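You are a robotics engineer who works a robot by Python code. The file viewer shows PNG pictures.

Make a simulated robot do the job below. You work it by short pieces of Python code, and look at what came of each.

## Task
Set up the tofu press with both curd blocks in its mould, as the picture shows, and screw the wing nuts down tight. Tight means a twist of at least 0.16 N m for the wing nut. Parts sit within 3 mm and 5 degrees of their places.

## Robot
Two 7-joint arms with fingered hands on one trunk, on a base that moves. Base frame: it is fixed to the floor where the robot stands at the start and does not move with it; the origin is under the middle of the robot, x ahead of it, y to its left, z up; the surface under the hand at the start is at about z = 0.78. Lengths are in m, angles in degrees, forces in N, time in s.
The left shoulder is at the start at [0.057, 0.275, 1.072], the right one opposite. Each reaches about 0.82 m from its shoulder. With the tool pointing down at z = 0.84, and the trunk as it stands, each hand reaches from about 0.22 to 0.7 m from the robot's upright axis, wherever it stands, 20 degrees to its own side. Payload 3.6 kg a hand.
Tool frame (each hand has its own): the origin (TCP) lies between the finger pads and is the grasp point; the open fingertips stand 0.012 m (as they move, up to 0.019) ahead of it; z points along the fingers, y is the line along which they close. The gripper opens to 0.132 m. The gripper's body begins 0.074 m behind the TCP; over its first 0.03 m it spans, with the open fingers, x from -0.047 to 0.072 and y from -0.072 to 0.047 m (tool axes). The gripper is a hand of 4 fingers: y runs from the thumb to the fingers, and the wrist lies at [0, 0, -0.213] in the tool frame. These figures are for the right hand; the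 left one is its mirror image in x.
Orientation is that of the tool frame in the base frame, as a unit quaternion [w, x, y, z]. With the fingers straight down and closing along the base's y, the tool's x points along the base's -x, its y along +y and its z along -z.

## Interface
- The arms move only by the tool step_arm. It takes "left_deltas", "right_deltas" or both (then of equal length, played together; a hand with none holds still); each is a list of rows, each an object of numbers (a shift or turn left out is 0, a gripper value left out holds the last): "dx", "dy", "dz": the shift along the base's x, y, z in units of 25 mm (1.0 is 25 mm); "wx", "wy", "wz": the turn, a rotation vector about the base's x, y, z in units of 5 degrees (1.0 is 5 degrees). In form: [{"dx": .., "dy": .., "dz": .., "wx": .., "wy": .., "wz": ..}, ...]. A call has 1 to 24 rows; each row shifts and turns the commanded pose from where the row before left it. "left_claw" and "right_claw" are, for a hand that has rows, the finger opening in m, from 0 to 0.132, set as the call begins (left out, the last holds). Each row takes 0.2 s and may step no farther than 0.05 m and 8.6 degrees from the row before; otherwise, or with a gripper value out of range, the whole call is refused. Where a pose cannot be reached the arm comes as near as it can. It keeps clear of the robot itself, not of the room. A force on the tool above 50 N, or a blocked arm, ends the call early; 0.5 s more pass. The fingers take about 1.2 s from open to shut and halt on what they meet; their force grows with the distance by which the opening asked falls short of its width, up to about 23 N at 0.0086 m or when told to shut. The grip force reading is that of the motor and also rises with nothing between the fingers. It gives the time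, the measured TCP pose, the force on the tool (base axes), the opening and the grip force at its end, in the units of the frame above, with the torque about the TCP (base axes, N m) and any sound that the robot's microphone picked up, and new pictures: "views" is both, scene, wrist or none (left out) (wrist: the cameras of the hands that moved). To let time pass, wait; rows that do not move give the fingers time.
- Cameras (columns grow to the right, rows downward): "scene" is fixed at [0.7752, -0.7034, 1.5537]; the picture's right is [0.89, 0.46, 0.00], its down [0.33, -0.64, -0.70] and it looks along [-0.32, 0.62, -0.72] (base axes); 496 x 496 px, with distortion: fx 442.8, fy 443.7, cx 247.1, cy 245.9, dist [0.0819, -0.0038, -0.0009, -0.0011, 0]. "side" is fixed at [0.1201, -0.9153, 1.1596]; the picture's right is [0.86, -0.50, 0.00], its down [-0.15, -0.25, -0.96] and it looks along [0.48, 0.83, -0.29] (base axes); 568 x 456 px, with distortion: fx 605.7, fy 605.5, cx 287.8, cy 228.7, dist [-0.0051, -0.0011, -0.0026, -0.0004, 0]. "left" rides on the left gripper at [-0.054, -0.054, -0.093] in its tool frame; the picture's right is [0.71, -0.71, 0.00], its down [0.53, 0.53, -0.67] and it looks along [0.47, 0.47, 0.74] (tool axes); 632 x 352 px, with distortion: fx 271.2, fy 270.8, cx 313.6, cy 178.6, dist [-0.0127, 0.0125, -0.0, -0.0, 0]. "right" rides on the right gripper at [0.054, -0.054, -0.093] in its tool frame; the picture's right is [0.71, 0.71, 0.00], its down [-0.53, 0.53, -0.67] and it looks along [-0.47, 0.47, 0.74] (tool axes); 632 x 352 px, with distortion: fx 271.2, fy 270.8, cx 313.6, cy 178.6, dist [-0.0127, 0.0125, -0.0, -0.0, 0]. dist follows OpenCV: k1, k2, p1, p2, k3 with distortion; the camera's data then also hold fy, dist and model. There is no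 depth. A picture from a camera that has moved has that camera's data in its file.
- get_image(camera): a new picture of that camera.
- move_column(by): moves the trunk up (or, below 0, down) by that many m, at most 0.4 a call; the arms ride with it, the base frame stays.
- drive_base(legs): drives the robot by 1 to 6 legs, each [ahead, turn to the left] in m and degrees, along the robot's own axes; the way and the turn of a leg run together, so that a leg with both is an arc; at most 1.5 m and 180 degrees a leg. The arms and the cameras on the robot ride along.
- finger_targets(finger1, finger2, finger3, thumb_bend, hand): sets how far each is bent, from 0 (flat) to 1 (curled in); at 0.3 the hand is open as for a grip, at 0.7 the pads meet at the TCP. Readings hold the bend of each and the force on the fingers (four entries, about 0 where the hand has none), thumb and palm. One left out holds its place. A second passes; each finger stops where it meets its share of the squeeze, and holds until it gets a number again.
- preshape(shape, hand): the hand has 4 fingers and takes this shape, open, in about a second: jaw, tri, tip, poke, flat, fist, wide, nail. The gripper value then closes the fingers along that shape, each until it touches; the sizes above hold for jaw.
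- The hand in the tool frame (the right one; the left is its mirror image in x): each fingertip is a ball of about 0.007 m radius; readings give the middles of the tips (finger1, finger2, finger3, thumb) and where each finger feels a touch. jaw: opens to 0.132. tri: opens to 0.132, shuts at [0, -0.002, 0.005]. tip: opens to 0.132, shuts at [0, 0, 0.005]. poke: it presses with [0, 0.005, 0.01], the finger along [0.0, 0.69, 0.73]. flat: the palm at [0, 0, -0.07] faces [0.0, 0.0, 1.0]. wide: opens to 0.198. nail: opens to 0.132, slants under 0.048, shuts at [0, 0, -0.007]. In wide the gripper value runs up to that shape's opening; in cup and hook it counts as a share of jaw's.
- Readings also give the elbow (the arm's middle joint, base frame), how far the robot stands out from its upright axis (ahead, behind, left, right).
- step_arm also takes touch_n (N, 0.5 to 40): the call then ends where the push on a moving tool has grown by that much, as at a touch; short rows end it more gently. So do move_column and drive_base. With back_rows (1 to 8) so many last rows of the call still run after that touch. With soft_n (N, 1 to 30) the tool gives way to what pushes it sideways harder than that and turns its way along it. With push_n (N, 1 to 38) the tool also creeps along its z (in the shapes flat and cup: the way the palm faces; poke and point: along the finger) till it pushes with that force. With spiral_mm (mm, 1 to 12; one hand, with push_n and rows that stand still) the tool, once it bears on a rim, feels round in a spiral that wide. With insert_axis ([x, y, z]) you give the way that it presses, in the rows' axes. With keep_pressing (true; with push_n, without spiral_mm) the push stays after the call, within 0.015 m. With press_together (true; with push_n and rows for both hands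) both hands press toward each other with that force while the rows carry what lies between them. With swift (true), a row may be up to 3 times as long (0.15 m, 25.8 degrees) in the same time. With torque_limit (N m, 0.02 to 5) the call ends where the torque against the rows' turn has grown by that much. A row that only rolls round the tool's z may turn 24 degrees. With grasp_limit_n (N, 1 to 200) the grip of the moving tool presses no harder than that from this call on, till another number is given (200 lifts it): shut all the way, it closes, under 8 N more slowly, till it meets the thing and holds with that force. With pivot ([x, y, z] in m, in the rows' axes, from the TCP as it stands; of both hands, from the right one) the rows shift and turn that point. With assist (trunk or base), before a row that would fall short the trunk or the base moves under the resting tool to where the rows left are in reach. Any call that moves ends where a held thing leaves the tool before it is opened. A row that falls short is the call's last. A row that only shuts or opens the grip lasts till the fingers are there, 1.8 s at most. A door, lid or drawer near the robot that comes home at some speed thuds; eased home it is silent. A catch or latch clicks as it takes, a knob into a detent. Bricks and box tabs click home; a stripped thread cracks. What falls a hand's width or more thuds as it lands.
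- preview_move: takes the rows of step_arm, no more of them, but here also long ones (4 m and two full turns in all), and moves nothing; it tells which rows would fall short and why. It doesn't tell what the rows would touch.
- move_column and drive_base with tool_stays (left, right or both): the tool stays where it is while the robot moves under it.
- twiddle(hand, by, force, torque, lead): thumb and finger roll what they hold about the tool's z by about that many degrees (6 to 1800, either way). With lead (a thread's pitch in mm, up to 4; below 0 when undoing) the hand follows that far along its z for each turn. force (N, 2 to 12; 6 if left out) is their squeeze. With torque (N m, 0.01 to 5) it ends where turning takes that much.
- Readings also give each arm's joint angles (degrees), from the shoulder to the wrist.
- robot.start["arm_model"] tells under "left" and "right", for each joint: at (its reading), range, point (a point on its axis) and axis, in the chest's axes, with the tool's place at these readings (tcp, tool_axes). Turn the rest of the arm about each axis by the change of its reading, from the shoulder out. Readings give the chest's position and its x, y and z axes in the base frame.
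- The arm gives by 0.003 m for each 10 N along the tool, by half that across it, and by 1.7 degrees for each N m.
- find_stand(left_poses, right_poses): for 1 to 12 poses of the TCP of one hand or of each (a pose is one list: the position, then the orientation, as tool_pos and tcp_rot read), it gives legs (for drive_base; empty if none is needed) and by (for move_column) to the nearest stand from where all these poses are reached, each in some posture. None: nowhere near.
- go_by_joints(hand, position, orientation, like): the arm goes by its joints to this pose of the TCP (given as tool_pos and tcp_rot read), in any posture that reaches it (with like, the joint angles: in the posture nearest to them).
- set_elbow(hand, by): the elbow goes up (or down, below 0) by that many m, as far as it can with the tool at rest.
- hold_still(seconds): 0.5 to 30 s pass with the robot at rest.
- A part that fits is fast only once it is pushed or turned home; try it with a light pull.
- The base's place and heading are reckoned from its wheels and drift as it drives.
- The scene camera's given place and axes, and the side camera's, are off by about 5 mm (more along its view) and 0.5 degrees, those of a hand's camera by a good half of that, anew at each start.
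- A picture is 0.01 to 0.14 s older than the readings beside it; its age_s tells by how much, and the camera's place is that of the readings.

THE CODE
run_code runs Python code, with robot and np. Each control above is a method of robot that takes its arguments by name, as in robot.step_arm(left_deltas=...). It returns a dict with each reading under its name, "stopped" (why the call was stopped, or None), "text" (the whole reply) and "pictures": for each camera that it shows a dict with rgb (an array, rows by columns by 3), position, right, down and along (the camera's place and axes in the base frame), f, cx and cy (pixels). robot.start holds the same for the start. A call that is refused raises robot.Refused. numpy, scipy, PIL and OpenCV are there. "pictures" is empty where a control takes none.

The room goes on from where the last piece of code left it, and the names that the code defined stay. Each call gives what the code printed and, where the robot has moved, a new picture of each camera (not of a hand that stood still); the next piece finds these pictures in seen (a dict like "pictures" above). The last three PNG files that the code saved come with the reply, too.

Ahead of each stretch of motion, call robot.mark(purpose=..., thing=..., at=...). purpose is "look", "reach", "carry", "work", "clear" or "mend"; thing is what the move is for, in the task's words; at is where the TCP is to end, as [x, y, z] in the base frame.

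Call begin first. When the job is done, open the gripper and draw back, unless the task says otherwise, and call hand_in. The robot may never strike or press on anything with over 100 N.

Request:
begin()

```text
The code runs in /workdir/runs/start0.
clock: 0.0
left_tool_pos: [0.4148, 0.0665, 1.1017]
left_tcp_rot: [-0.001, 0.001, 1.0, 0.0]
left_wrist_force: [-0.2, -0.7, 0.7]
left_wrist_torque: [-0.02, 0.02, 0.01]
left_gripper_width: 0.1318
left_grip_force: 0.1
left_shape: jaw
left_bend: [0.3, 0.3, 0.3, 0.3]
left_finger forces: [0.1, 0.1, 0.1, 0.1, 0.1, 0.0]
left_fingertips: [[-0.0725, -0.0001, 0.0053], [-0.0001, 0.0726, 0.0056], [0.0734, 0.0003, 0.0053], [-0.0002, -0.0733, 0.0054]]
left_joint angles: [109.7, 36.4, -52.9, 86.0, -70.6, 114.9, -8.9]
left_elbow: [0.3434, 0.315, 1.1856]
right_tool_pos: [0.3365, -0.2496, 1.1268]
right_tcp_rot: [0.0, 0.0, 1.0, 0.0]
right_wrist_force: [-0.1, 0.7, 0.2]
right_wrist_torque: [-0.01, -0.03, 0.03]
right_gripper_width: 0.1317
right_grip_force: 0.0
right_shape: jaw
right_bend: [0.3, 0.3, 0.3, 0.3]
right_finger forces: [0.1, 0.0, 0.1, 0.0, 0.0, 0.1]
right_fingertips: [[0.072, -0.0003, 0.0047], [-0.0002, 0.0721, 0.0058], [-0.0728, 0.0006, 0.0049], [0.0001, -0.0732, 0.0058]]
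right_joint angles: [108.1, 73.2, -51.4, 110.7, -52.1, 115.2, 164.6]
right_elbow: [0.2459, -0.4874, 1.2023]
trunk travel left (down, up): [-0.325, 0.351]
robot x, y, heading: [-0.0021, -0.0014, -0.1]
stands out: [0.494, 0.252, 0.387, 0.556]
chest position: [0.017, 0.0006, 1.0483]
chest axes: [[0.9969, 0.0, -0.0788], [0.0, 1.0, 0.0], [0.0788, 0.0, 0.9969]]
at 0 s; pictures: scene, right, left, side
```

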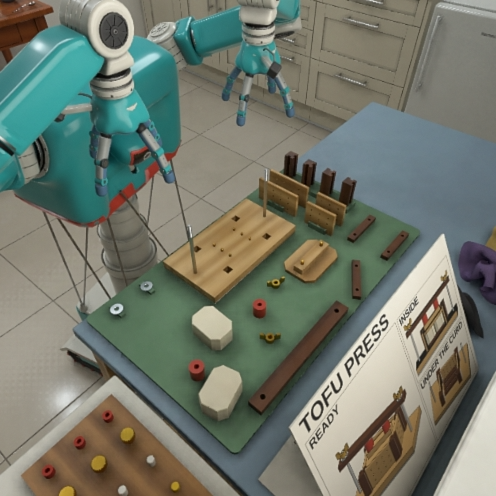

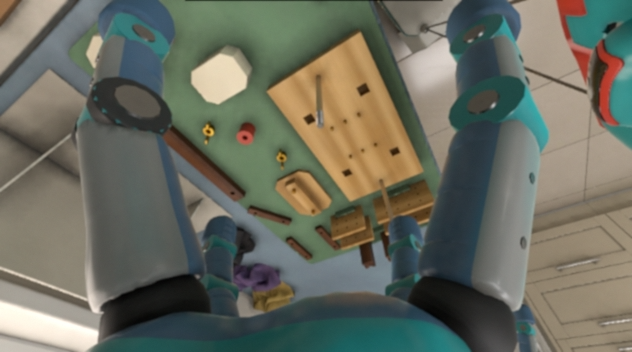

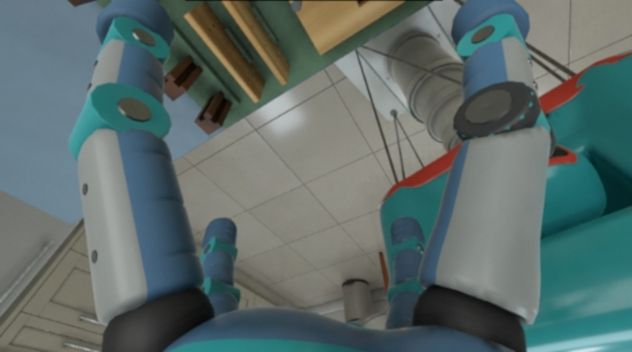

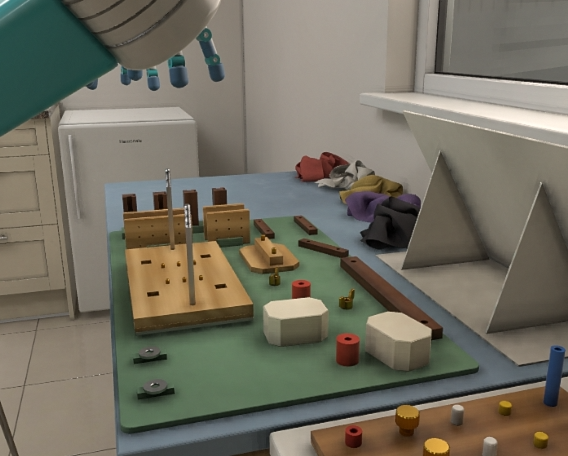

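```python
import numpy as np, cv2, json
from PIL import Image
print(robot.start.keys())
P0 = robot.start['pictures']
for k,v in P0.items():
    print(k, {a:(b if a!='rgb' else b.shape) for a,b in v.items()})
def save(img,name,box=None,s=3):
    if box is not None:
        x0,y0,x1,y1=box
        img=img[y0:y1,x0:x1]
    im=cv2.resize(img,None,fx=s,fy=s,interpolation=cv2.INTER_CUBIC)
    Image.fromarray(im).save(name)
save(P0['scene']['rgb'],'a.png',(270,220,496,496),5)
save(P0['scene']['rgb'],'b.png',(70,130,430,460),4)
save(P0['side']['rgb'],'c.png',(100,150,480,440),4)
print(robot.start['arm_model'])
```

```text
dict_keys(['stopped', 'text', 'clock', 'left_tool_pos', 'left_tcp_rot', 'left_wrist_force', 'left_wrist_torque', 'left_gripper_width', 'left_grip_force', 'left_shape', 'left_bend', 'left_finger forces', 'left_fingertips', 'left_joint angles', 'left_elbow', 'right_tool_pos', 'right_tcp_rot', 'right_wrist_force', 'right_wrist_torque', 'right_gripper_width', 'right_grip_force', 'right_shape', 'right_bend', 'right_finger forces', 'right_fingertips', 'right_joint angles', 'right_elbow', 'trunk travel left (down, up)', 'robot x, y, heading', 'stands out', 'chest position', 'chest axes', 'pictures', 'arm_model'])
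scene {'position': array([ 0.7752, -0.7034,  1.5537]), 'right': array([0.8902, 0.4555, 0.    ]), 'down': array([ 0.3269, -0.6388, -0.6965]), 'along': array([-0.3172,  0.62  , -0.7176]), 'f': 442.8, 'cx': 247.1, 'cy': 245.9, 'fy': 443.7, 'dist': array([ 0.0819, -0.0038, -0.0009, -0.0011,  0.    ]), 'model': 'radial', 'age_s': 0.028, 'rgb': (496, 496, 3)}
right {'position': array([ 0.2823, -0.3035,  1.2206]), 'right': array([-0.7068,  0.7074,  0.0008]), 'down': array([0.5264, 0.5252, 0.6686]), 'along': array([ 0.4725,  0.473 , -0.7437]), 'f': 271.2, 'cx': 313.6, 'cy': 178.6, 'fy': 270.8, 'dist': array([-0.0127,  0.0125, -0.    , -0.    ,  0.    ]), 'model': 'radial', 'age_s': 0.042, 'rgb': (352, 632, 3)}
left {'position': array([0.4673, 0.0124, 1.1939]), 'right': array([-7.073e-01, -7.069e-01, -1.000e-04]), 'down': array([-0.5251,  0.5252,  0.6697]), 'along': array([-0.4733,  0.4736, -0.7427]), 'f': 271.2, 'cx': 313.6, 'cy': 178.6, 'fy': 270.8, 'dist': array([-0.0127,  0.0125, -0.    , -0.    ,  0.    ]), 'model': 'radial', 'age_s': 0.05, 'rgb': (352, 632, 3)}
side {'position': array([ 0.1201, -0.9153,  1.1596]), 'right': array([ 0.8644, -0.5028,  0.    ]), 'down': array([-0.1471, -0.2529, -0.9563]), 'along': array([ 0.4808,  0.8266, -0.2925]), 'f': 605.7, 'cx': 287.8, 'cy': 228.7, 'fy': 605.5, 'dist': array([-0.0051, -0.0011, -0.0026, -0.0004,  0.    ]), 'model': 'radial', 'age_s': 0.047, 'rgb': (456, 568, 3)}
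{'left': {'at': [109.68, 36.45, -52.95, 85.98, -70.56, 114.93, -8.91], 'range': [[-66.0, 170.0], [-23.0, 147.0], [-147.0, 147.0], [2.0, 144.0], [-164.0, 164.0], [-115.0, 115.0], [-172.0, 172.0]], 'point': [[0.0189, 0.2146, 0.0014], [0.0378, 0.2747, 0.0271], [0.121, 0.2954, 0.0647], [0.3163, 0.3171, 0.1643], [0.3519, 0.2428, 0.2149], [0.3729, 0.0673, 0.2994], [0.3772, 0.0673, 0.2446]], 'axis': [[0.0003, -0.9553, -0.2955], [-0.3375, -0.2782, 0.8993], [-0.8886, -0.2212, -0.4019], [0.4566, -0.3412, -0.8217], [-0.1068, 0.8959, -0.4313], [0.9849, 0.1549, 0.0779], [-0.0788, 0.0, 0.9969]], 'slides': [False, False, False, False, False, False, False], 'tcp': [0.3896, 0.0673, 0.0872], 'tool_axes': [[-0.9969, 0.0, -0.0788], [0.0, 1.0, 0.0], [0.0788, 0.0, -0.9969]]}, 'right': {'at': [108.11, 73.23, -51.39, 110.74, -52.13, 115.22, 164.57], 'range': [[-66.0, 170.0], [-23.0, 147.0], [-147.0, 147.0], [2.0, 144.0], [-164.0, 164.0], [-115.0, 115.0], [-172.0, 172.0]], 'point': [[0.0189, -0.2146, 0.0014], [0.038, -0.2748, 0.0266], [0.0877, -0.3442, 0.0652], [0.2158, -0.487, 0.1734], [0.2536, -0.4201, 0.232], [0.294, -0.2493, 0.319], [0.2984, -0.2493, 0.2641]], 'axis': [[-0.0003, -0.9553, 0.2955], [0.3116, -0.2809, -0.9077], [0.5306, -0.7411, 0.4115], [-0.7354, -0.1611, 0.6582], [0.2062, 0.8721, 0.4439], [-0.961, 0.2659, -0.076], [0.0788, 0.0001, -0.9969]], 'slides': [False, False, False, False, False, False, False], 'tcp': [0.3108, -0.2493, 0.1067], 'tool_axes': [[-0.9969, -0.0002, -0.0788], [-0.0002, 1.0, 0.0001], [0.0788, 0.0001, -0.9969]]}}
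at 0 s; pictures: a.png, b.png, c.png
```

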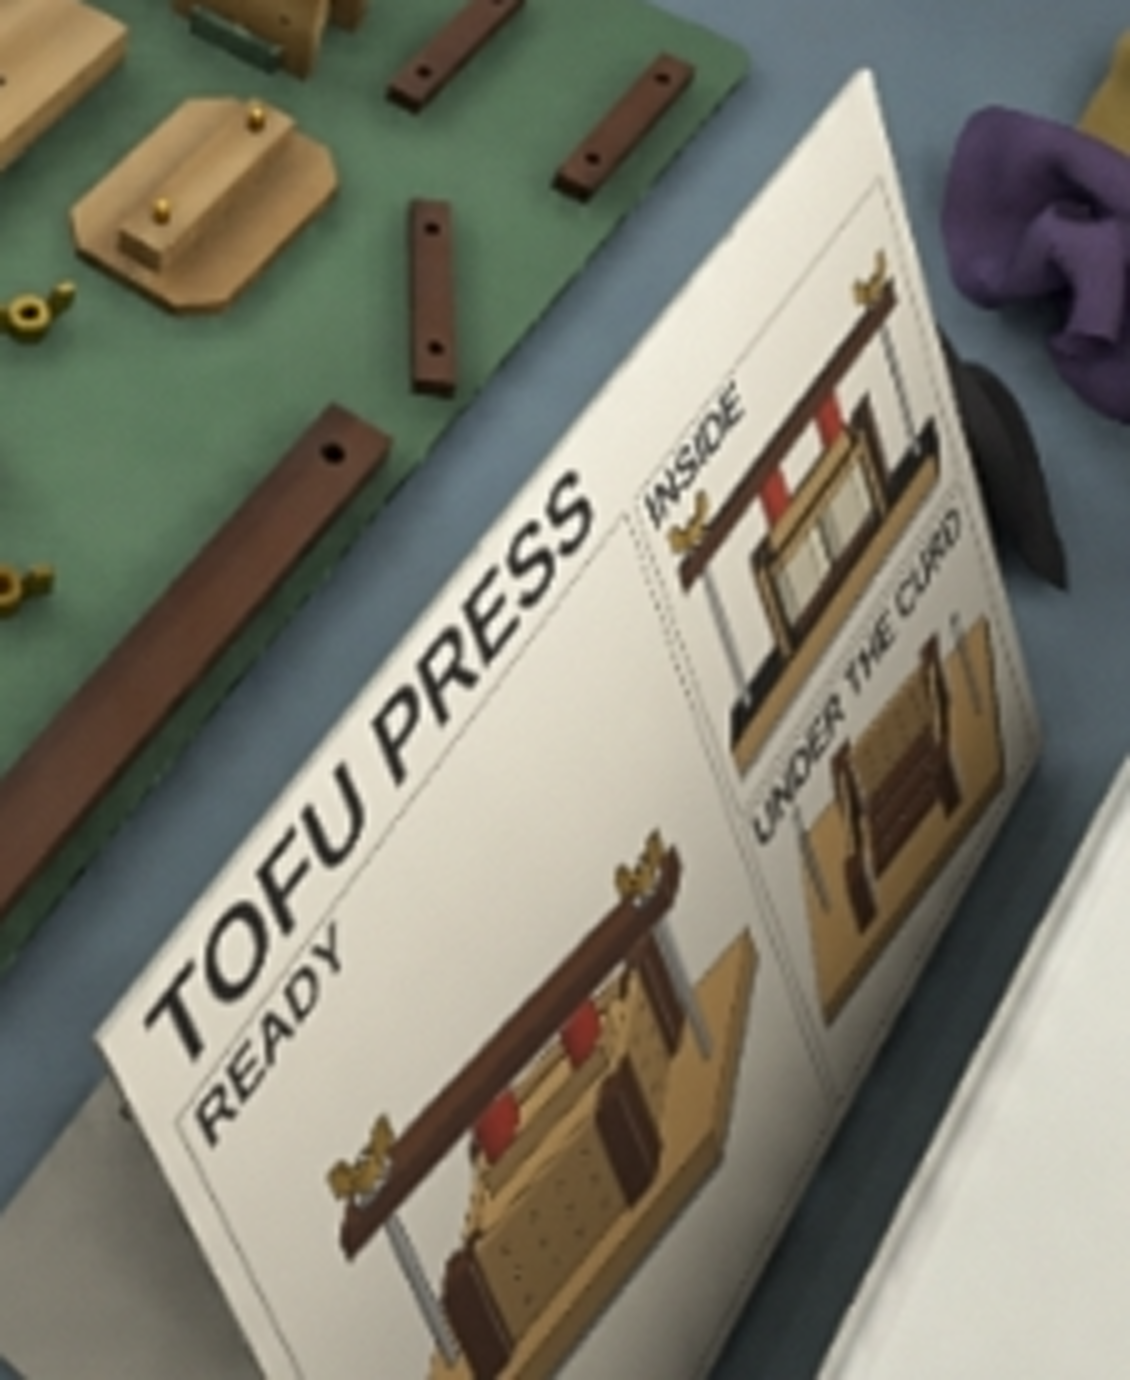

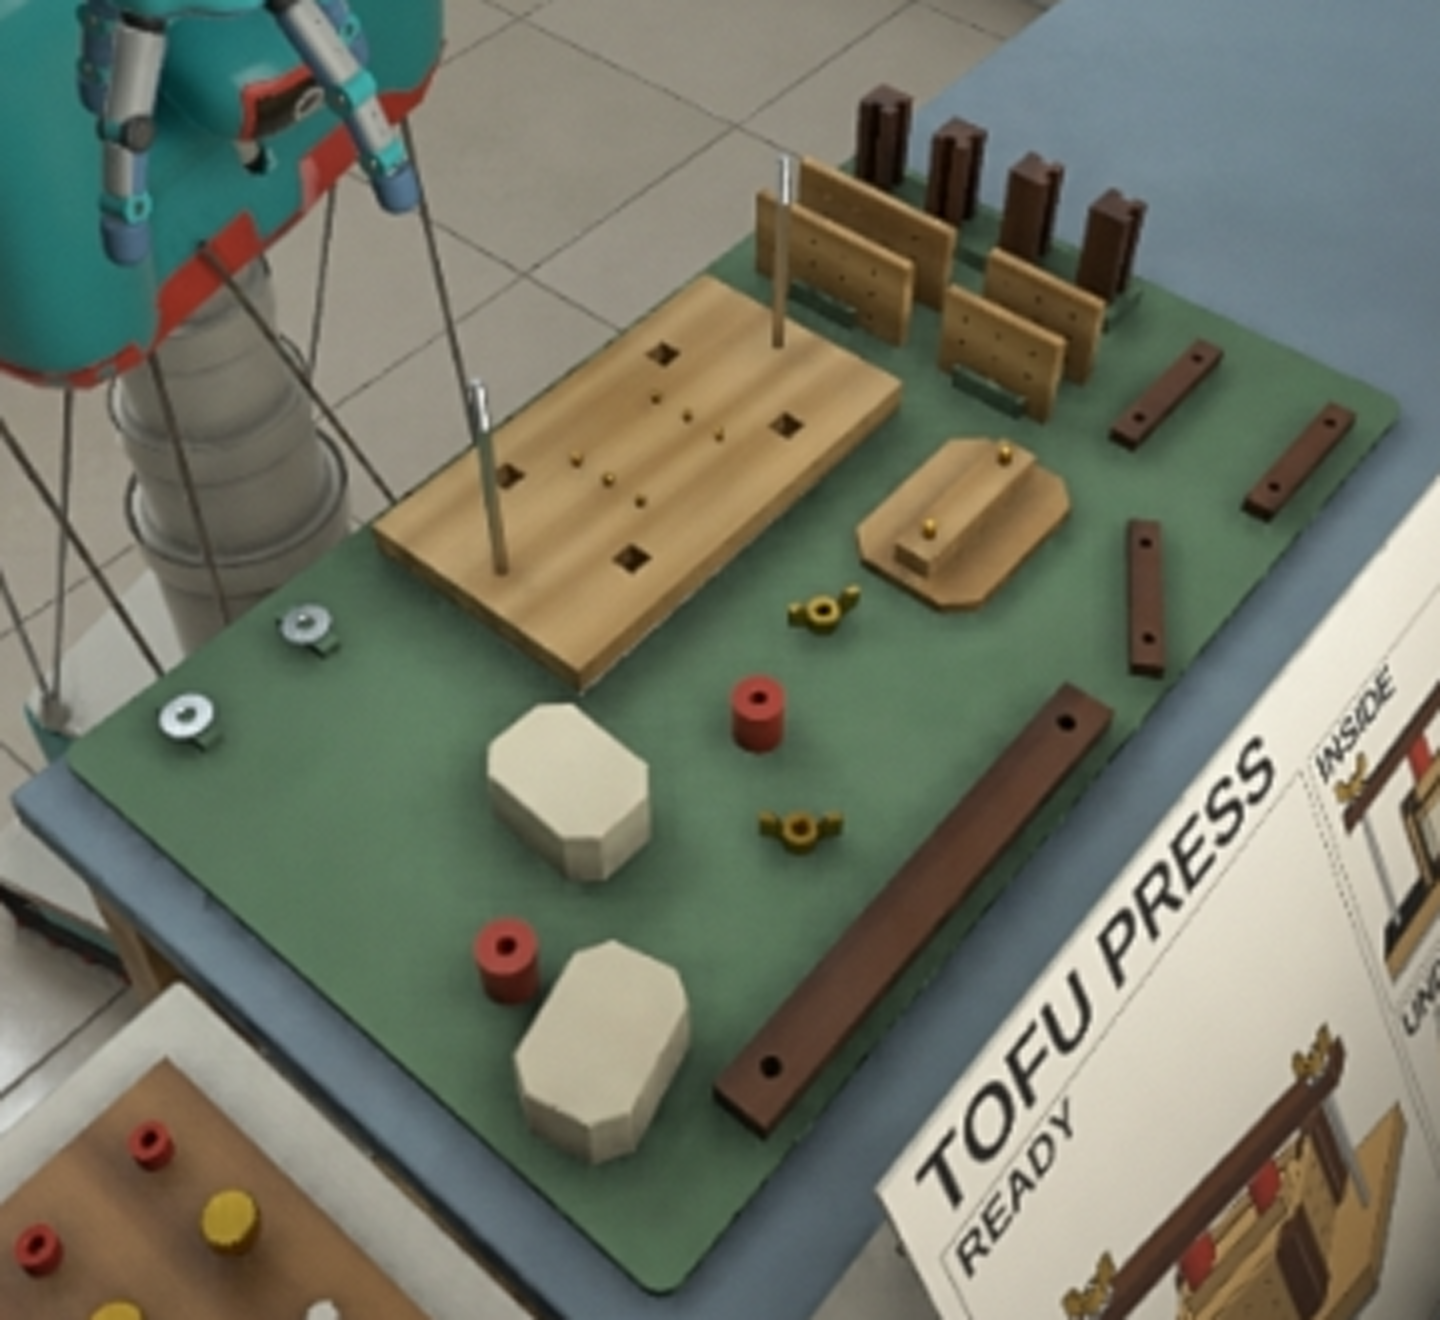

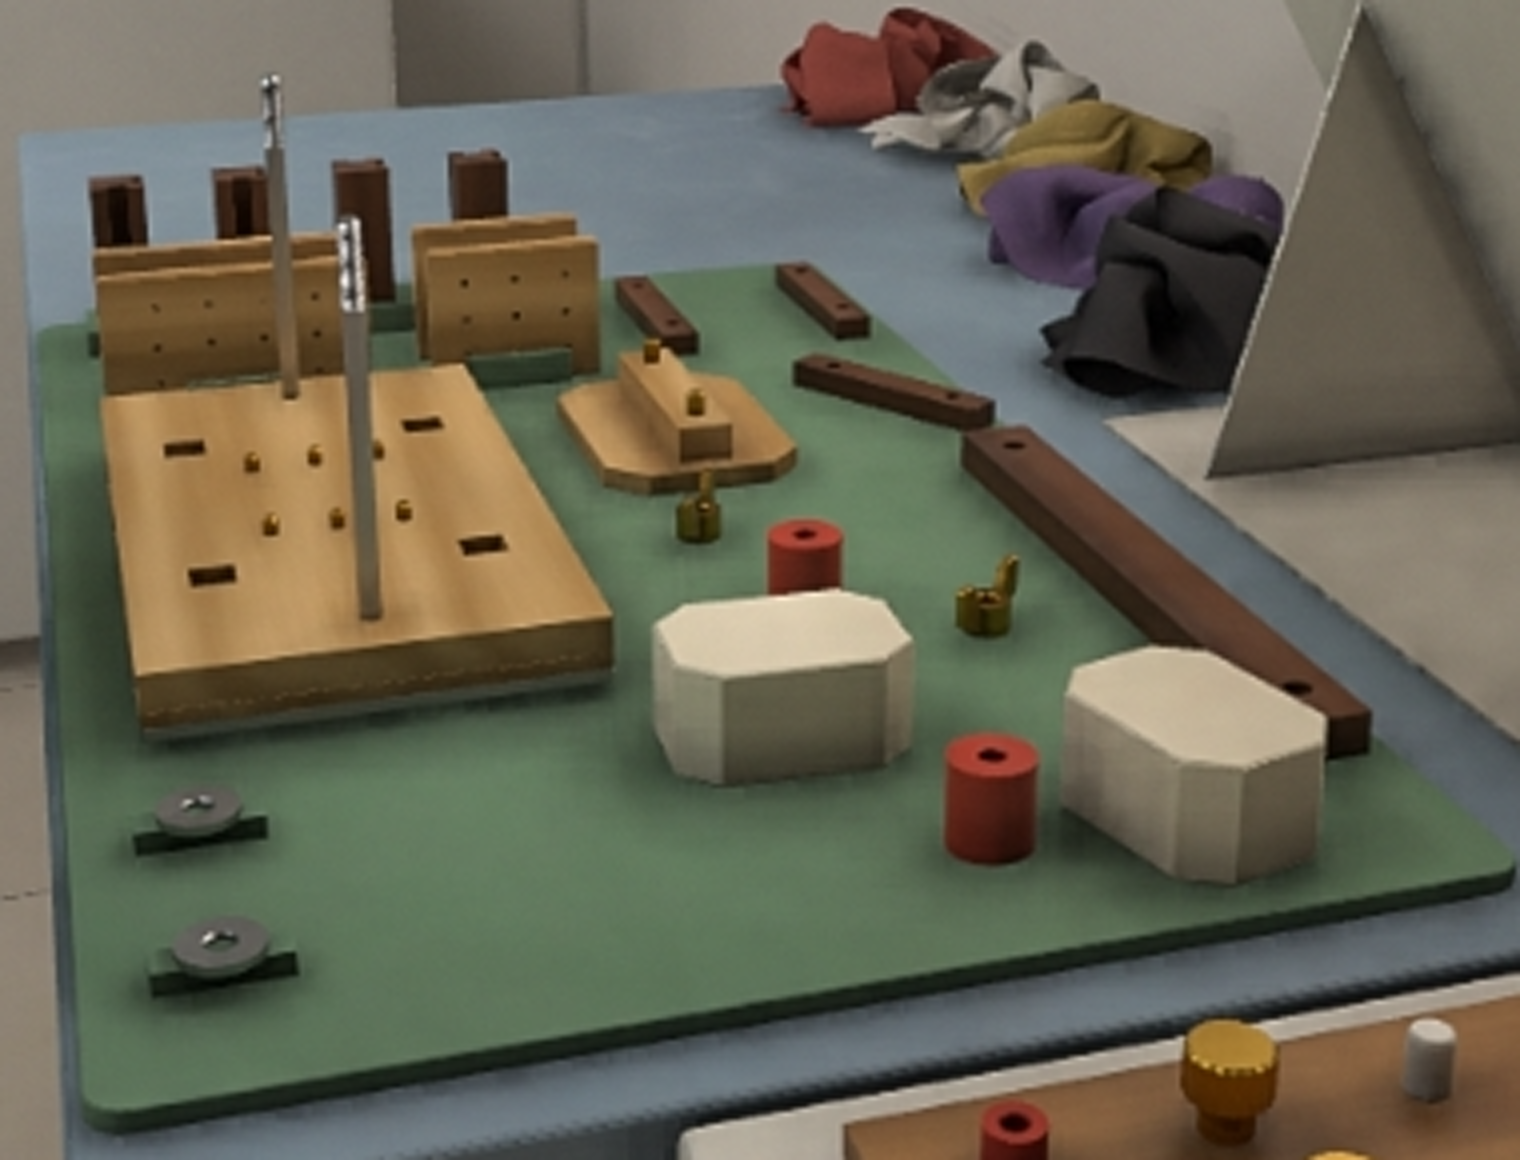

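```python
import time
def avg(cam,n=8):
    ims=[]
    for i in range(n):
        r=robot.get_image(camera=cam)
        p=r['pictures'][cam]
        ims.append(p['rgb'].astype(np.float32))
    p=dict(p); p['rgb']=np.clip(np.mean(ims,0),0,255).astype(np.uint8); p['f32']=np.mean(ims,0)
    p['sd']=np.std(ims,0).mean()
    return p
t=time.time()
S0=avg('scene',12); D0=avg('side',12); R0=avg('right',8); L0=avg('left',8)
print(time.time()-t,S0['sd'],D0['sd'],R0['sd'])
r=robot.get_image(camera='scene'); print(r['text'])
def Kmat(p): return np.array([[p['f'],0,p['cx']],[0,p.get('fy',p['f']),p['cy']],[0,0,1.]])
def Rmat(p): 
    R=np.array([p['right'],p['down'],p['along']],float)
    u,s,vt=np.linalg.svd(R); return u@vt
def proj(p,X):
    X=np.atleast_2d(np.array(X,float))
    Xc=(X-np.array(p['position']))@Rmat(p).T
    uv,_=cv2.projectPoints(Xc.reshape(-1,1,3),np.zeros(3),np.zeros(3),Kmat(p),np.array(p['dist'],float))
    return uv.reshape(-1,2)
def ray(p,uv):
    uv=np.array(uv,float).reshape(-1,1,2)
    n=cv2.undistortPointsIter(uv,Kmat(p),np.array(p['dist'],float),None,None,(3,50,1e-9)).reshape(-1,2)
    d=np.c_[n,np.ones(len(n))]@Rmat(p)
    return d/np.linalg.norm(d,axis=1,keepdims=True)
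def onz(p,uv,z):
    d=ray(p,uv); o=np.array(p['position'])
    t=(z-o[2])/d[:,2]
    return o+d*t[:,None]
def tri(obs):
    A=np.zeros((3,3));b=np.zeros(3)
    for p,uv in obs:
        d=ray(p,uv)[0];M=np.eye(3)-np.outer(d,d);A+=M;b+=M@np.array(p['position'])
    X=np.linalg.solve(A,b)
    return X,[np.round(proj(p,X)[0]-np.array(uv),2) for p,uv in obs]
# card corners in scene
src=np.float32([[270+97/5,220+1037/5],[270+867/5,220+68/5],[270+1040/5,220+760/5],[270+838/5,220+1105/5]])
img=S0['rgb']
# use homography from frame features
a=np.float32([[289.4,427.4],[443.4,233.6],[478,372]])
H=cv2.getPerspectiveTransform(np.float32([[270+178/5,220+1125/5],[270+880/5,220+180/5],[270+1022/5,220+760/5],[270+838/5,220+1105/5]]),np.float32([[50,150],[1350,150],[1350,1000],[800,1000]]))
Image.fromarray(cv2.warpPerspective(img,H,(1400,1050),flags=cv2.INTER_CUBIC)).save('a.png')
save(R0['rgb'],'b.png',(160,20,460,300),5)
save(L0['rgb'],'c.png',(140,0,440,160),5)
```

```text
28.695123195648193 0.71655756 0.71624565 4.352205
taken
at 0 s; pictures: a.png, b.png, c.png
```

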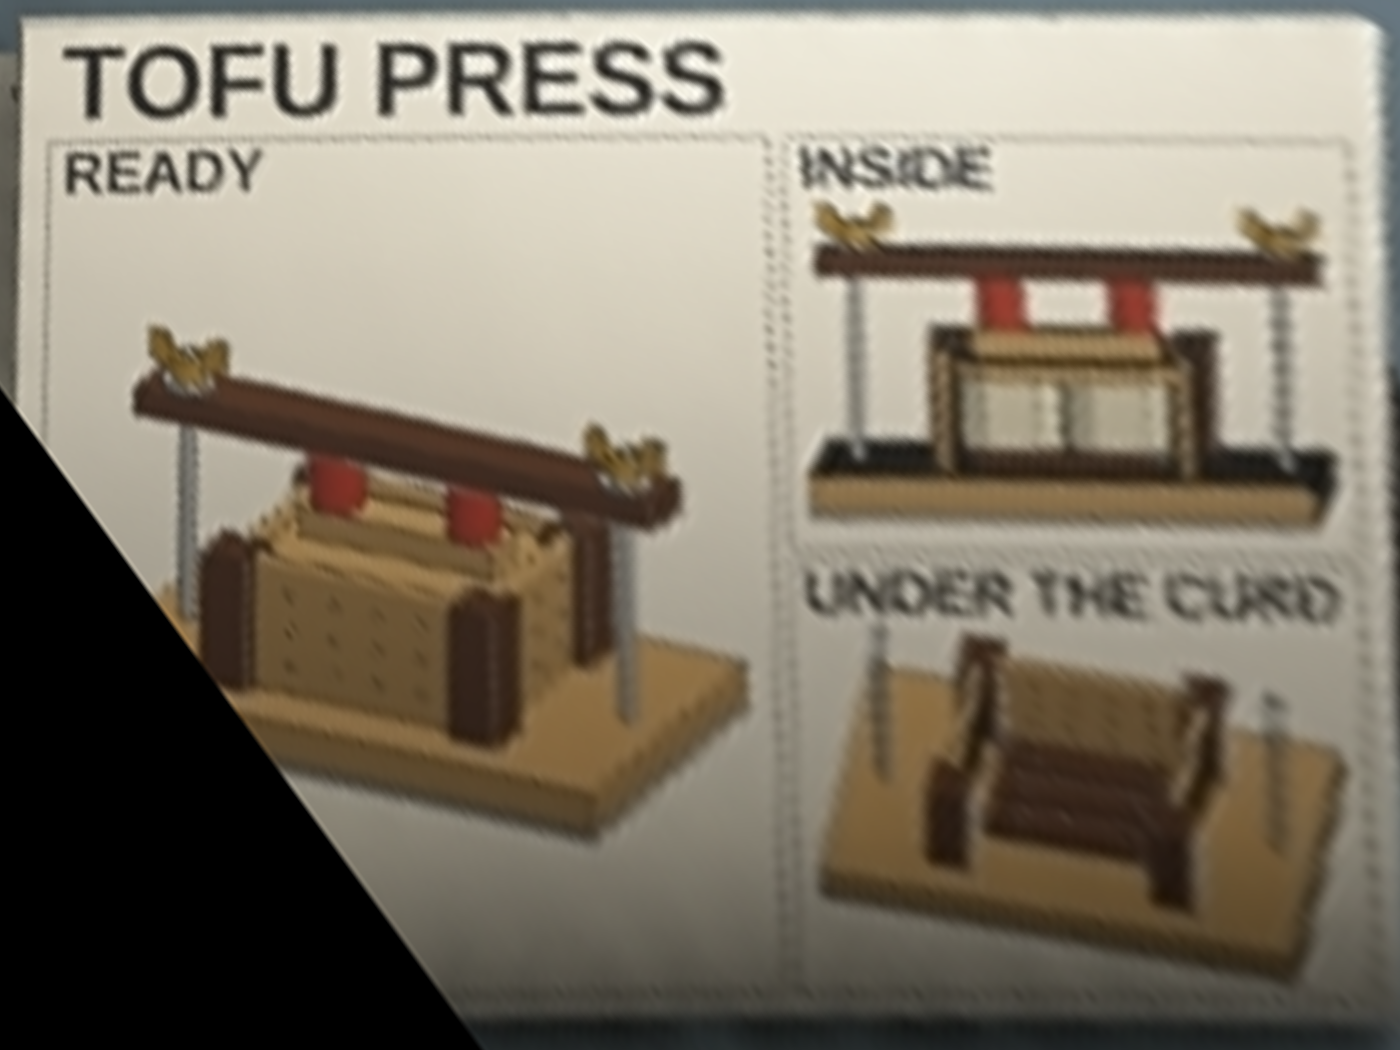

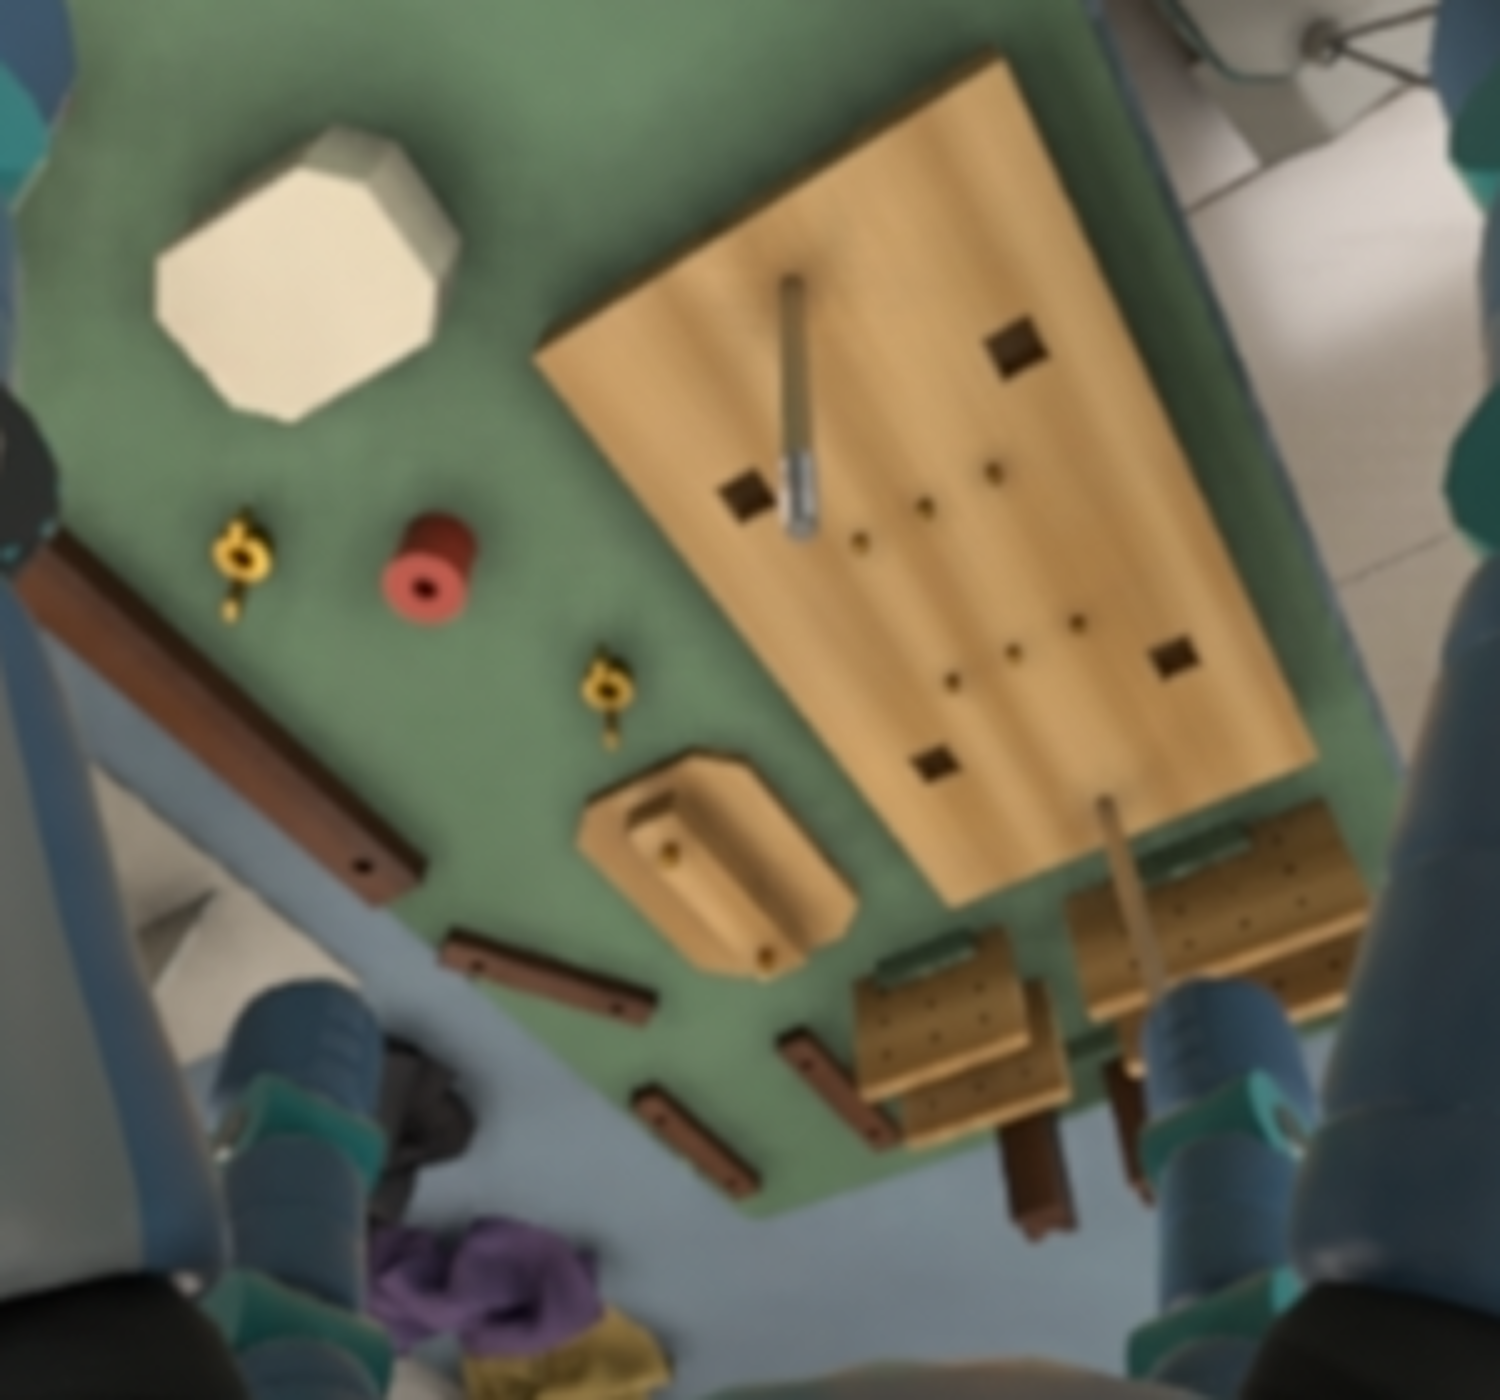

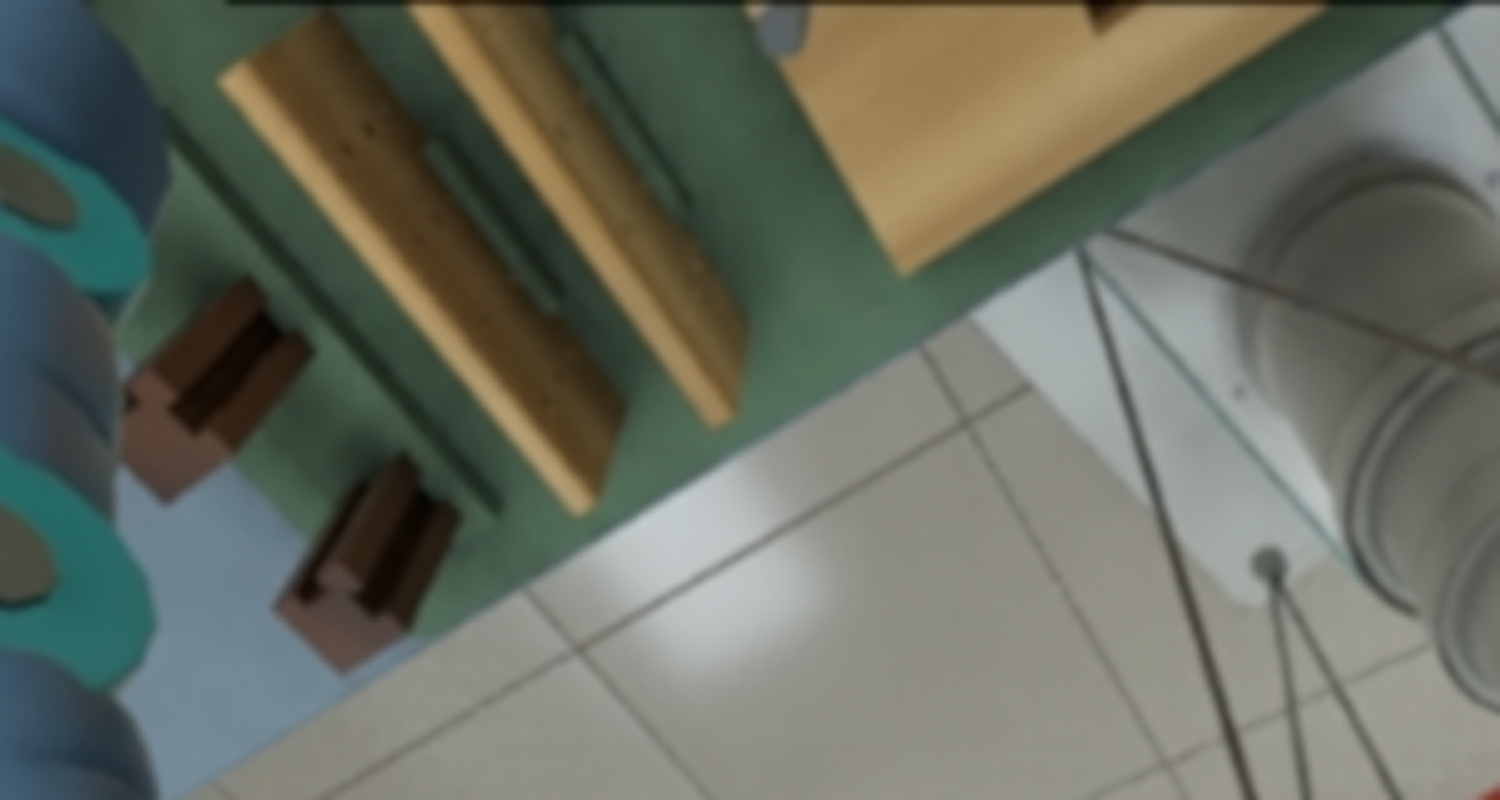

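```python
def c2p(pt,o,s): return np.array([o[0]+(pt[0]+.5)/s-.5,o[1]+(pt[1]+.5)/s-.5])
sc=lambda *p:c2p(p,(70,130),4); sd=lambda *p:c2p(p,(100,150),4); rr=lambda *p:c2p(p,(160,20),5); ll=lambda *p:c2p(p,(140,0),5)
F={
'c_nl':dict(S=sc(710,277),D=sd(103,398),R=rr(1318,757),L=ll(903,277)),
'c_fl':dict(S=sc(900,381),D=sd(463,366),R=rr(955,908)),
'c_fr':dict(S=sc(581,667),D=sd(611,616),R=rr(533,357)),
'c_nr':dict(S=sc(375,527),D=sd(137,676),R=rr(1003,57)),
's_nl':dict(S=sc(663,353),D=sd(184,448),R=rr(1174,657)),
's_fl':dict(S=sc(786,426),D=sd(422,424),R=rr(935,763)),
's_fr':dict(S=sc(632,558),D=sd(483,544),R=rr(747,496)),
's_nr':dict(S=sc(509,476),D=sd(212,575),R=rr(1016,348)),
'd_nl':dict(S=sc(656,398),D=sd(252,462),R=rr(1077,622)),
'd_ml':dict(S=sc(687,416),D=sd(315,455),R=rr(1013,652)),
'd_fl':dict(S=sc(719,434),D=sd(377,449),R=rr(952,681)),
'd_nr':dict(S=sc(576,459),D=sd(270,524),R=rr(993,471)),
'd_mr':dict(S=sc(608,480),D=sd(337,517),R=rr(924,506)),
'd_fr':dict(S=sc(640,500),D=sd(403,510),R=rr(860,541)),
'st_lb':dict(S=sc(778,345),D=sd(290,394),R=rr(1104,803)),
'st_rb':dict(S=sc(501,570),D=sd(371,614),R=rr(792,286)),
'st_lt':dict(S=sc(786,159),D=sd(270,78)),
'st_rt':dict(S=sc(477,384),D=sd(349,221),R=rr(801,525)),
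'red1':dict(S=sc(759,697),D=sd(805,534),R=rr(425,588)),
'red2':dict(S=sc(506,945),D=sd(992,755)),
'bar_l':dict(S=sc(1066,721),D=sd(1014,445),R=rr(363,865)),
'bar_r':dict(S=sc(770,1067),D=sd(1297,688)),
'w1':dict(S=sc(306,622),D=sd(198,806)),
'w2':dict(S=sc(187,715),D=sd(221,941)),
'fp_l':dict(S=sc(1005,452),D=sd(652,349),R=rr(766,958)),
'fp_r':dict(S=sc(930,527),D=sd(696,400),R=rr(670,852)),
'slA_r':dict(S=sc(1139,417),D=sd(677,322),R=rr(803,1055)),
'slA_l':dict(S=sc(1203,358),D=sd(636,286),R=rr(877,1131)),
'slB_r':dict(S=sc(1274,486),D=sd(841,304),R=rr(660,1119)),
'slB_l':dict(S=sc(1330,422),D=sd(799,272),R=rr(735,1178)),
'slC_r':dict(S=sc(1148,638),D=sd(953,395),R=rr(478,966)),
'slC_l':dict(S=sc(1145,542),D=sd(834,366),R=rr(617,1009)),
'n1':dict(S=sc(823,609),D=sd(699,511),R=rr(608,690)),
'n2':dict(S=sc(800,827),D=sd(984,600),R=rr(241,556)),
}
C={'S':S0,'D':D0,'R':R0,'L':L0}
np.set_printoptions(precision=4,suppress=True,linewidth=200)
for k,v in F.items():
    X,e=tri([(C[c],uv) for c,uv in v.items()]); print(k,X,e)
```

```text
c_nl [0.3747 0.0884 0.8168] [array([ 1.56, -0.8 ]), array([-1.32,  0.51]), array([-1.39, -0.33]), array([2.28, 0.45])]
c_fl [0.5242 0.0454 0.8224] [array([ 1.25, -0.22]), array([-2.11, -1.27]), array([-1.41, -1.71])]
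c_fr [ 0.4598 -0.2303  0.82  ] [array([0.76, 0.56]), array([-1.67, -0.79]), array([-0.7 , -0.66])]
c_nr [ 0.3061 -0.1938  0.8178] [array([ 0.71, -0.38]), array([-1.61,  0.06]), array([-1.55, -0.69])]
s_nl [0.3841 0.0026 0.8217] [array([ 0.87, -0.16]), array([-1.34, -0.91]), array([-0.96, -1.34])]
s_fl [ 0.4783 -0.0202  0.8218] [array([ 0.89, -0.33]), array([-1.44, -0.61]), array([-1.11, -1.18])]
s_fr [ 0.4473 -0.1515  0.8208] [array([ 0.99, -0.08]), array([-1.62, -0.54]), array([-1.09, -1.11])]
s_nr [ 0.3532 -0.1279  0.8195] [array([ 0.75, -0.22]), array([-1.29, -0.34]), array([-1.03, -0.94])]
d_nl [ 0.3997 -0.0361  0.8242] [array([ 0.74, -0.44]), array([-1.32, -0.37]), array([-1.22, -1.03])]
d_ml [ 0.4236 -0.042   0.8247] [array([ 0.75, -0.35]), array([-1.4 , -0.39]), array([-1.19, -0.96])]
d_fl [ 0.4475 -0.0473  0.8247] [array([ 0.77, -0.18]), array([-1.58, -0.49]), array([-1.16, -0.86])]
d_nr [ 0.3834 -0.1028  0.8245] [array([ 0.79, -0.14]), array([-1.53, -0.48]), array([-1.13, -0.92])]
d_mr [ 0.4076 -0.1086  0.8242] [array([ 0.74, -0.22]), array([-1.36, -0.33]), array([-1.07, -0.85])]
d_fr [ 0.4315 -0.114   0.8242] [array([ 0.84, -0.19]), array([-1.53, -0.39]), array([-1.15, -0.92])]
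st_lb [0.4436 0.0415 0.8229] [array([ 0.86, -0.6 ]), array([-1.1 , -0.68]), array([-1.09, -1.5 ])]
st_rb [ 0.3879 -0.1911  0.821 ] [array([ 1.07, -0.25]), array([-1.7, -0.3]), array([-1.35, -1.27])]
st_lt [0.4435 0.0386 0.9611] [array([0.1, 0.3]), array([-0.3 , -0.31])]
st_rt [ 0.3873 -0.1914  0.9596] [array([ 0.85, -0.29]), array([-1.65, -0.2 ]), array([-1.78, -1.03])]
red1 [ 0.5514 -0.2061  0.8225] [array([1.09, 0.21]), array([-2.05, -0.47]), array([-1.24, -0.88])]
red2 [ 0.5093 -0.3853  0.8235] [array([0.12, 1.12]), array([-1.33, -0.99])]
bar_l [ 0.6939 -0.1401  0.8106] [array([1.13, 0.35]), array([-2.19, -0.49]), array([-1.13, -0.7 ])]
bar_r [ 0.6381 -0.3772  0.8108] [array([0.13, 1.31]), array([-1.4 , -0.92])]
w1 [ 0.3047 -0.2615  0.804 ] [array([0.18, 0.68]), array([-0.93, -0.83])]
w2 [ 0.2865 -0.3384  0.8034] [array([0.13, 0.57]), array([-0.82, -0.72])]
fp_l [0.6022 0.0112 0.8265] [array([0.81, 0.42]), array([-1.97, -0.78]), array([-0.96, -0.57])]
fp_r [ 0.5852 -0.0612  0.8256] [array([0.71, 0.24]), array([-1.99, -0.3 ]), array([-1.14, -0.29])]
slA_r [0.6581 0.0922 0.8079] [array([0.45, 0.68]), array([-2.1 , -0.21]), array([-0.99,  0.3 ])]
slA_l [0.6761 0.1672 0.805 ] [array([ 0.6 , -0.28]), array([-1.29, -0.29]), array([-0.91, -0.59])]
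slB_r [0.744  0.0744 0.8091] [array([ 0.82, -0.25]), array([-1.39, -0.34]), array([-0.89, -0.73])]
slB_l [0.7598 0.143  0.8068] [array([ 0.83, -0.01]), array([-1.76, -0.4 ]), array([-1.  , -0.57])]
slC_r [ 0.7146 -0.0651  0.8074] [array([1.3 , 0.02]), array([-2.14, -0.62]), array([-1.19, -1.04])]
slC_l [0.6925 0.0005 0.807 ] [array([1.24, 0.11]), array([-2., -1.]), array([-1.01, -1.22])]
n1 [ 0.5514 -0.1249  0.8047] [array([1.16, 0.27]), array([-2.01, -0.93]), array([-1.02, -1.14])]
n2 [ 0.5981 -0.2557  0.8047] [array([1.03, 0.31]), array([-1.7 , -0.55]), array([-0.93, -0.91])]
at 0 s; pictures: none, as the robot has not moved
```

```python
from scipy.optimize import least_squares
from scipy.spatial.transform import Rotation as Rot
def adj(p,d):
    q=dict(p); R=Rmat(p)@Rot.from_rotvec(d[3:6]).as_matrix().T
    q['right'],q['down'],q['along']=R; q['position']=np.array(p['position'])+d[:3]; return q
def Rz(a): 
    a=np.radians(a); return np.array([[np.cos(a),-np.sin(a),0],[np.sin(a),np.cos(a),0],[0,0,1]])
def plate_pts(m):
    cx,cy,z,yaw,a,b,sa,sb,da,db,dz,st,sh=m
    L={'c_nl':(-a,b,0),'c_fl':(a,b,0),'c_fr':(a,-b,0),'c_nr':(-a,-b,0),
       's_nl':(-sa,sb,0),'s_fl':(sa,sb,0),'s_fr':(sa,-sb,0),'s_nr':(-sa,-sb,0),
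       'd_nl':(-da,db,dz),'d_ml':(0,db,dz),'d_fl':(da,db,dz),'d_nr':(-da,-db,dz),'d_mr':(0,-db,dz),'d_fr':(da,-db,dz),
       'st_lb':(0,st,0),'st_rb':(0,-st,0),'st_lt':(0,st,sh),'st_rt':(0,-st,sh)}
    return {k:Rz(yaw)@np.array(v)+[cx,cy,z] for k,v in L.items()}
m0=np.array([.4157,-.075,.82,-13.4,.08,.143,.0485,.067,.0245,.0345,.003,.1195,.14])
free=[k for k in F if k not in plate_pts(m0)]
X0=np.array([tri([(C[c],uv) for c,uv in F[k].items()])[0] for k in free])
cams=list(C)
def res(x):
    cs={c:adj(C[c],x[6*i:6*i+6]) for i,c in enumerate(cams)}
    pts=plate_pts(x[24:37]); pts.update(dict(zip(free,x[37:].reshape(-1,3))))
    r=[]
    for c in cams:
        ks=[k for k in F if c in F[k]]
        e=(proj(cs[c],[pts[k] for k in ks])-np.array([F[k][c] for k in ks]))/0.3
        r+=list(e.ravel())
    for i,c in enumerate(cams):
        sp,sr=(0.004,np.radians(.4)) if c in 'SD' else (0.002,np.radians(.25))
        r+=list(x[6*i:6*i+3]/sp)+list(x[6*i+3:6*i+6]/sr)
    return np.array(r)
s=least_squares(res,np.r_[np.zeros(24),m0,X0.ravel()],loss='soft_l1',x_scale='jac')
x=s.x
for i,c in enumerate(cams): print(c,x[6*i:6*i+3]*1000,np.degrees(x[6*i+3:6*i+6]))
print(x[24:37]); print(np.std(s.fun))
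cov=np.linalg.inv(s.jac.T@s.jac); print(np.sqrt(np.diag(cov))[24:37])
CC={c:adj(C[c],x[6*i:6*i+6]) for i,c in enumerate(cams)}
PM=x[24:37].copy()
def tokit(X): return (np.array(X)-[PM[0],PM[1],0])@Rz(PM[3])
def fromkit(X): return np.array(X)@Rz(PM[3]).T+[PM[0],PM[1],0]
for k,X in zip(free,x[37:].reshape(-1,3)): print(k,X,tokit(X))
save(S0['rgb'],'a.png',(250,140,370,245),11)
save(D0['rgb'],'b.png',(115,175,265,260),9)
save(S0['rgb'],'c.png',(70,0,320,210),5)
```

```text
S [ 5.5721 -3.5241  2.6937] [ 0.0838  0.1858 -0.2367]
D [-0.4603  3.0574  0.2061] [-0.0211  0.273   0.0426]
R [ 1.0582  0.7436 -0.9744] [-0.0088  0.226  -0.0505]
L [-2.8305 -0.6793  0.2684] [-0.0623  0.2434  0.0515]
[  0.4159  -0.0698   0.8176 -13.4959   0.079    0.1442   0.0488   0.0684   0.0248   0.0348   0.003    0.1215   0.1399]
0.9252529770496185
[0.0023 0.0021 0.0033 0.1795 0.0005 0.0009 0.0003 0.0005 0.0002 0.0003 0.0003 0.0007 0.0008]
red1 [ 0.5522 -0.2028  0.8189] [ 0.1635 -0.0976  0.8189]
red2 [ 0.5095 -0.3812  0.8193] [ 0.1636 -0.281   0.8193]
bar_l [ 0.6962 -0.136   0.8056] [0.2879 0.0011 0.8056]
bar_r [ 0.6395 -0.3727  0.8055] [ 0.2881 -0.2424  0.8055]
w1 [ 0.3036 -0.2563  0.8006] [-0.0657 -0.2076  0.8006]
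w2 [ 0.2851 -0.334   0.8007] [-0.0655 -0.2875  0.8007]
fp_l [0.6047 0.0173 0.8211] [0.1632 0.1287 0.8211]
fp_r [ 0.5871 -0.056   0.8212] [0.1632 0.0534 0.8212]
slA_r [0.662  0.1002 0.8024] [0.1996 0.2227 0.8024]
slA_l [0.6799 0.1763 0.7986] [0.1992 0.3009 0.7986]
slB_r [0.748  0.0818 0.8029] [0.2876 0.2249 0.8029]
slB_l [0.7644 0.1516 0.8002] [0.2872 0.2966 0.8002]
slC_r [ 0.7174 -0.0601  0.8019] [0.2909 0.0798 0.8019]
slC_l [0.6955 0.0064 0.8012] [0.254  0.1394 0.8012]
n1 [ 0.5526 -0.1207  0.8003] [ 0.1448 -0.0176  0.8003]
n2 [ 0.5988 -0.2528  0.8009] [ 0.2206 -0.1353  0.8009]
at 0 s; pictures: a.png, b.png, c.png
```

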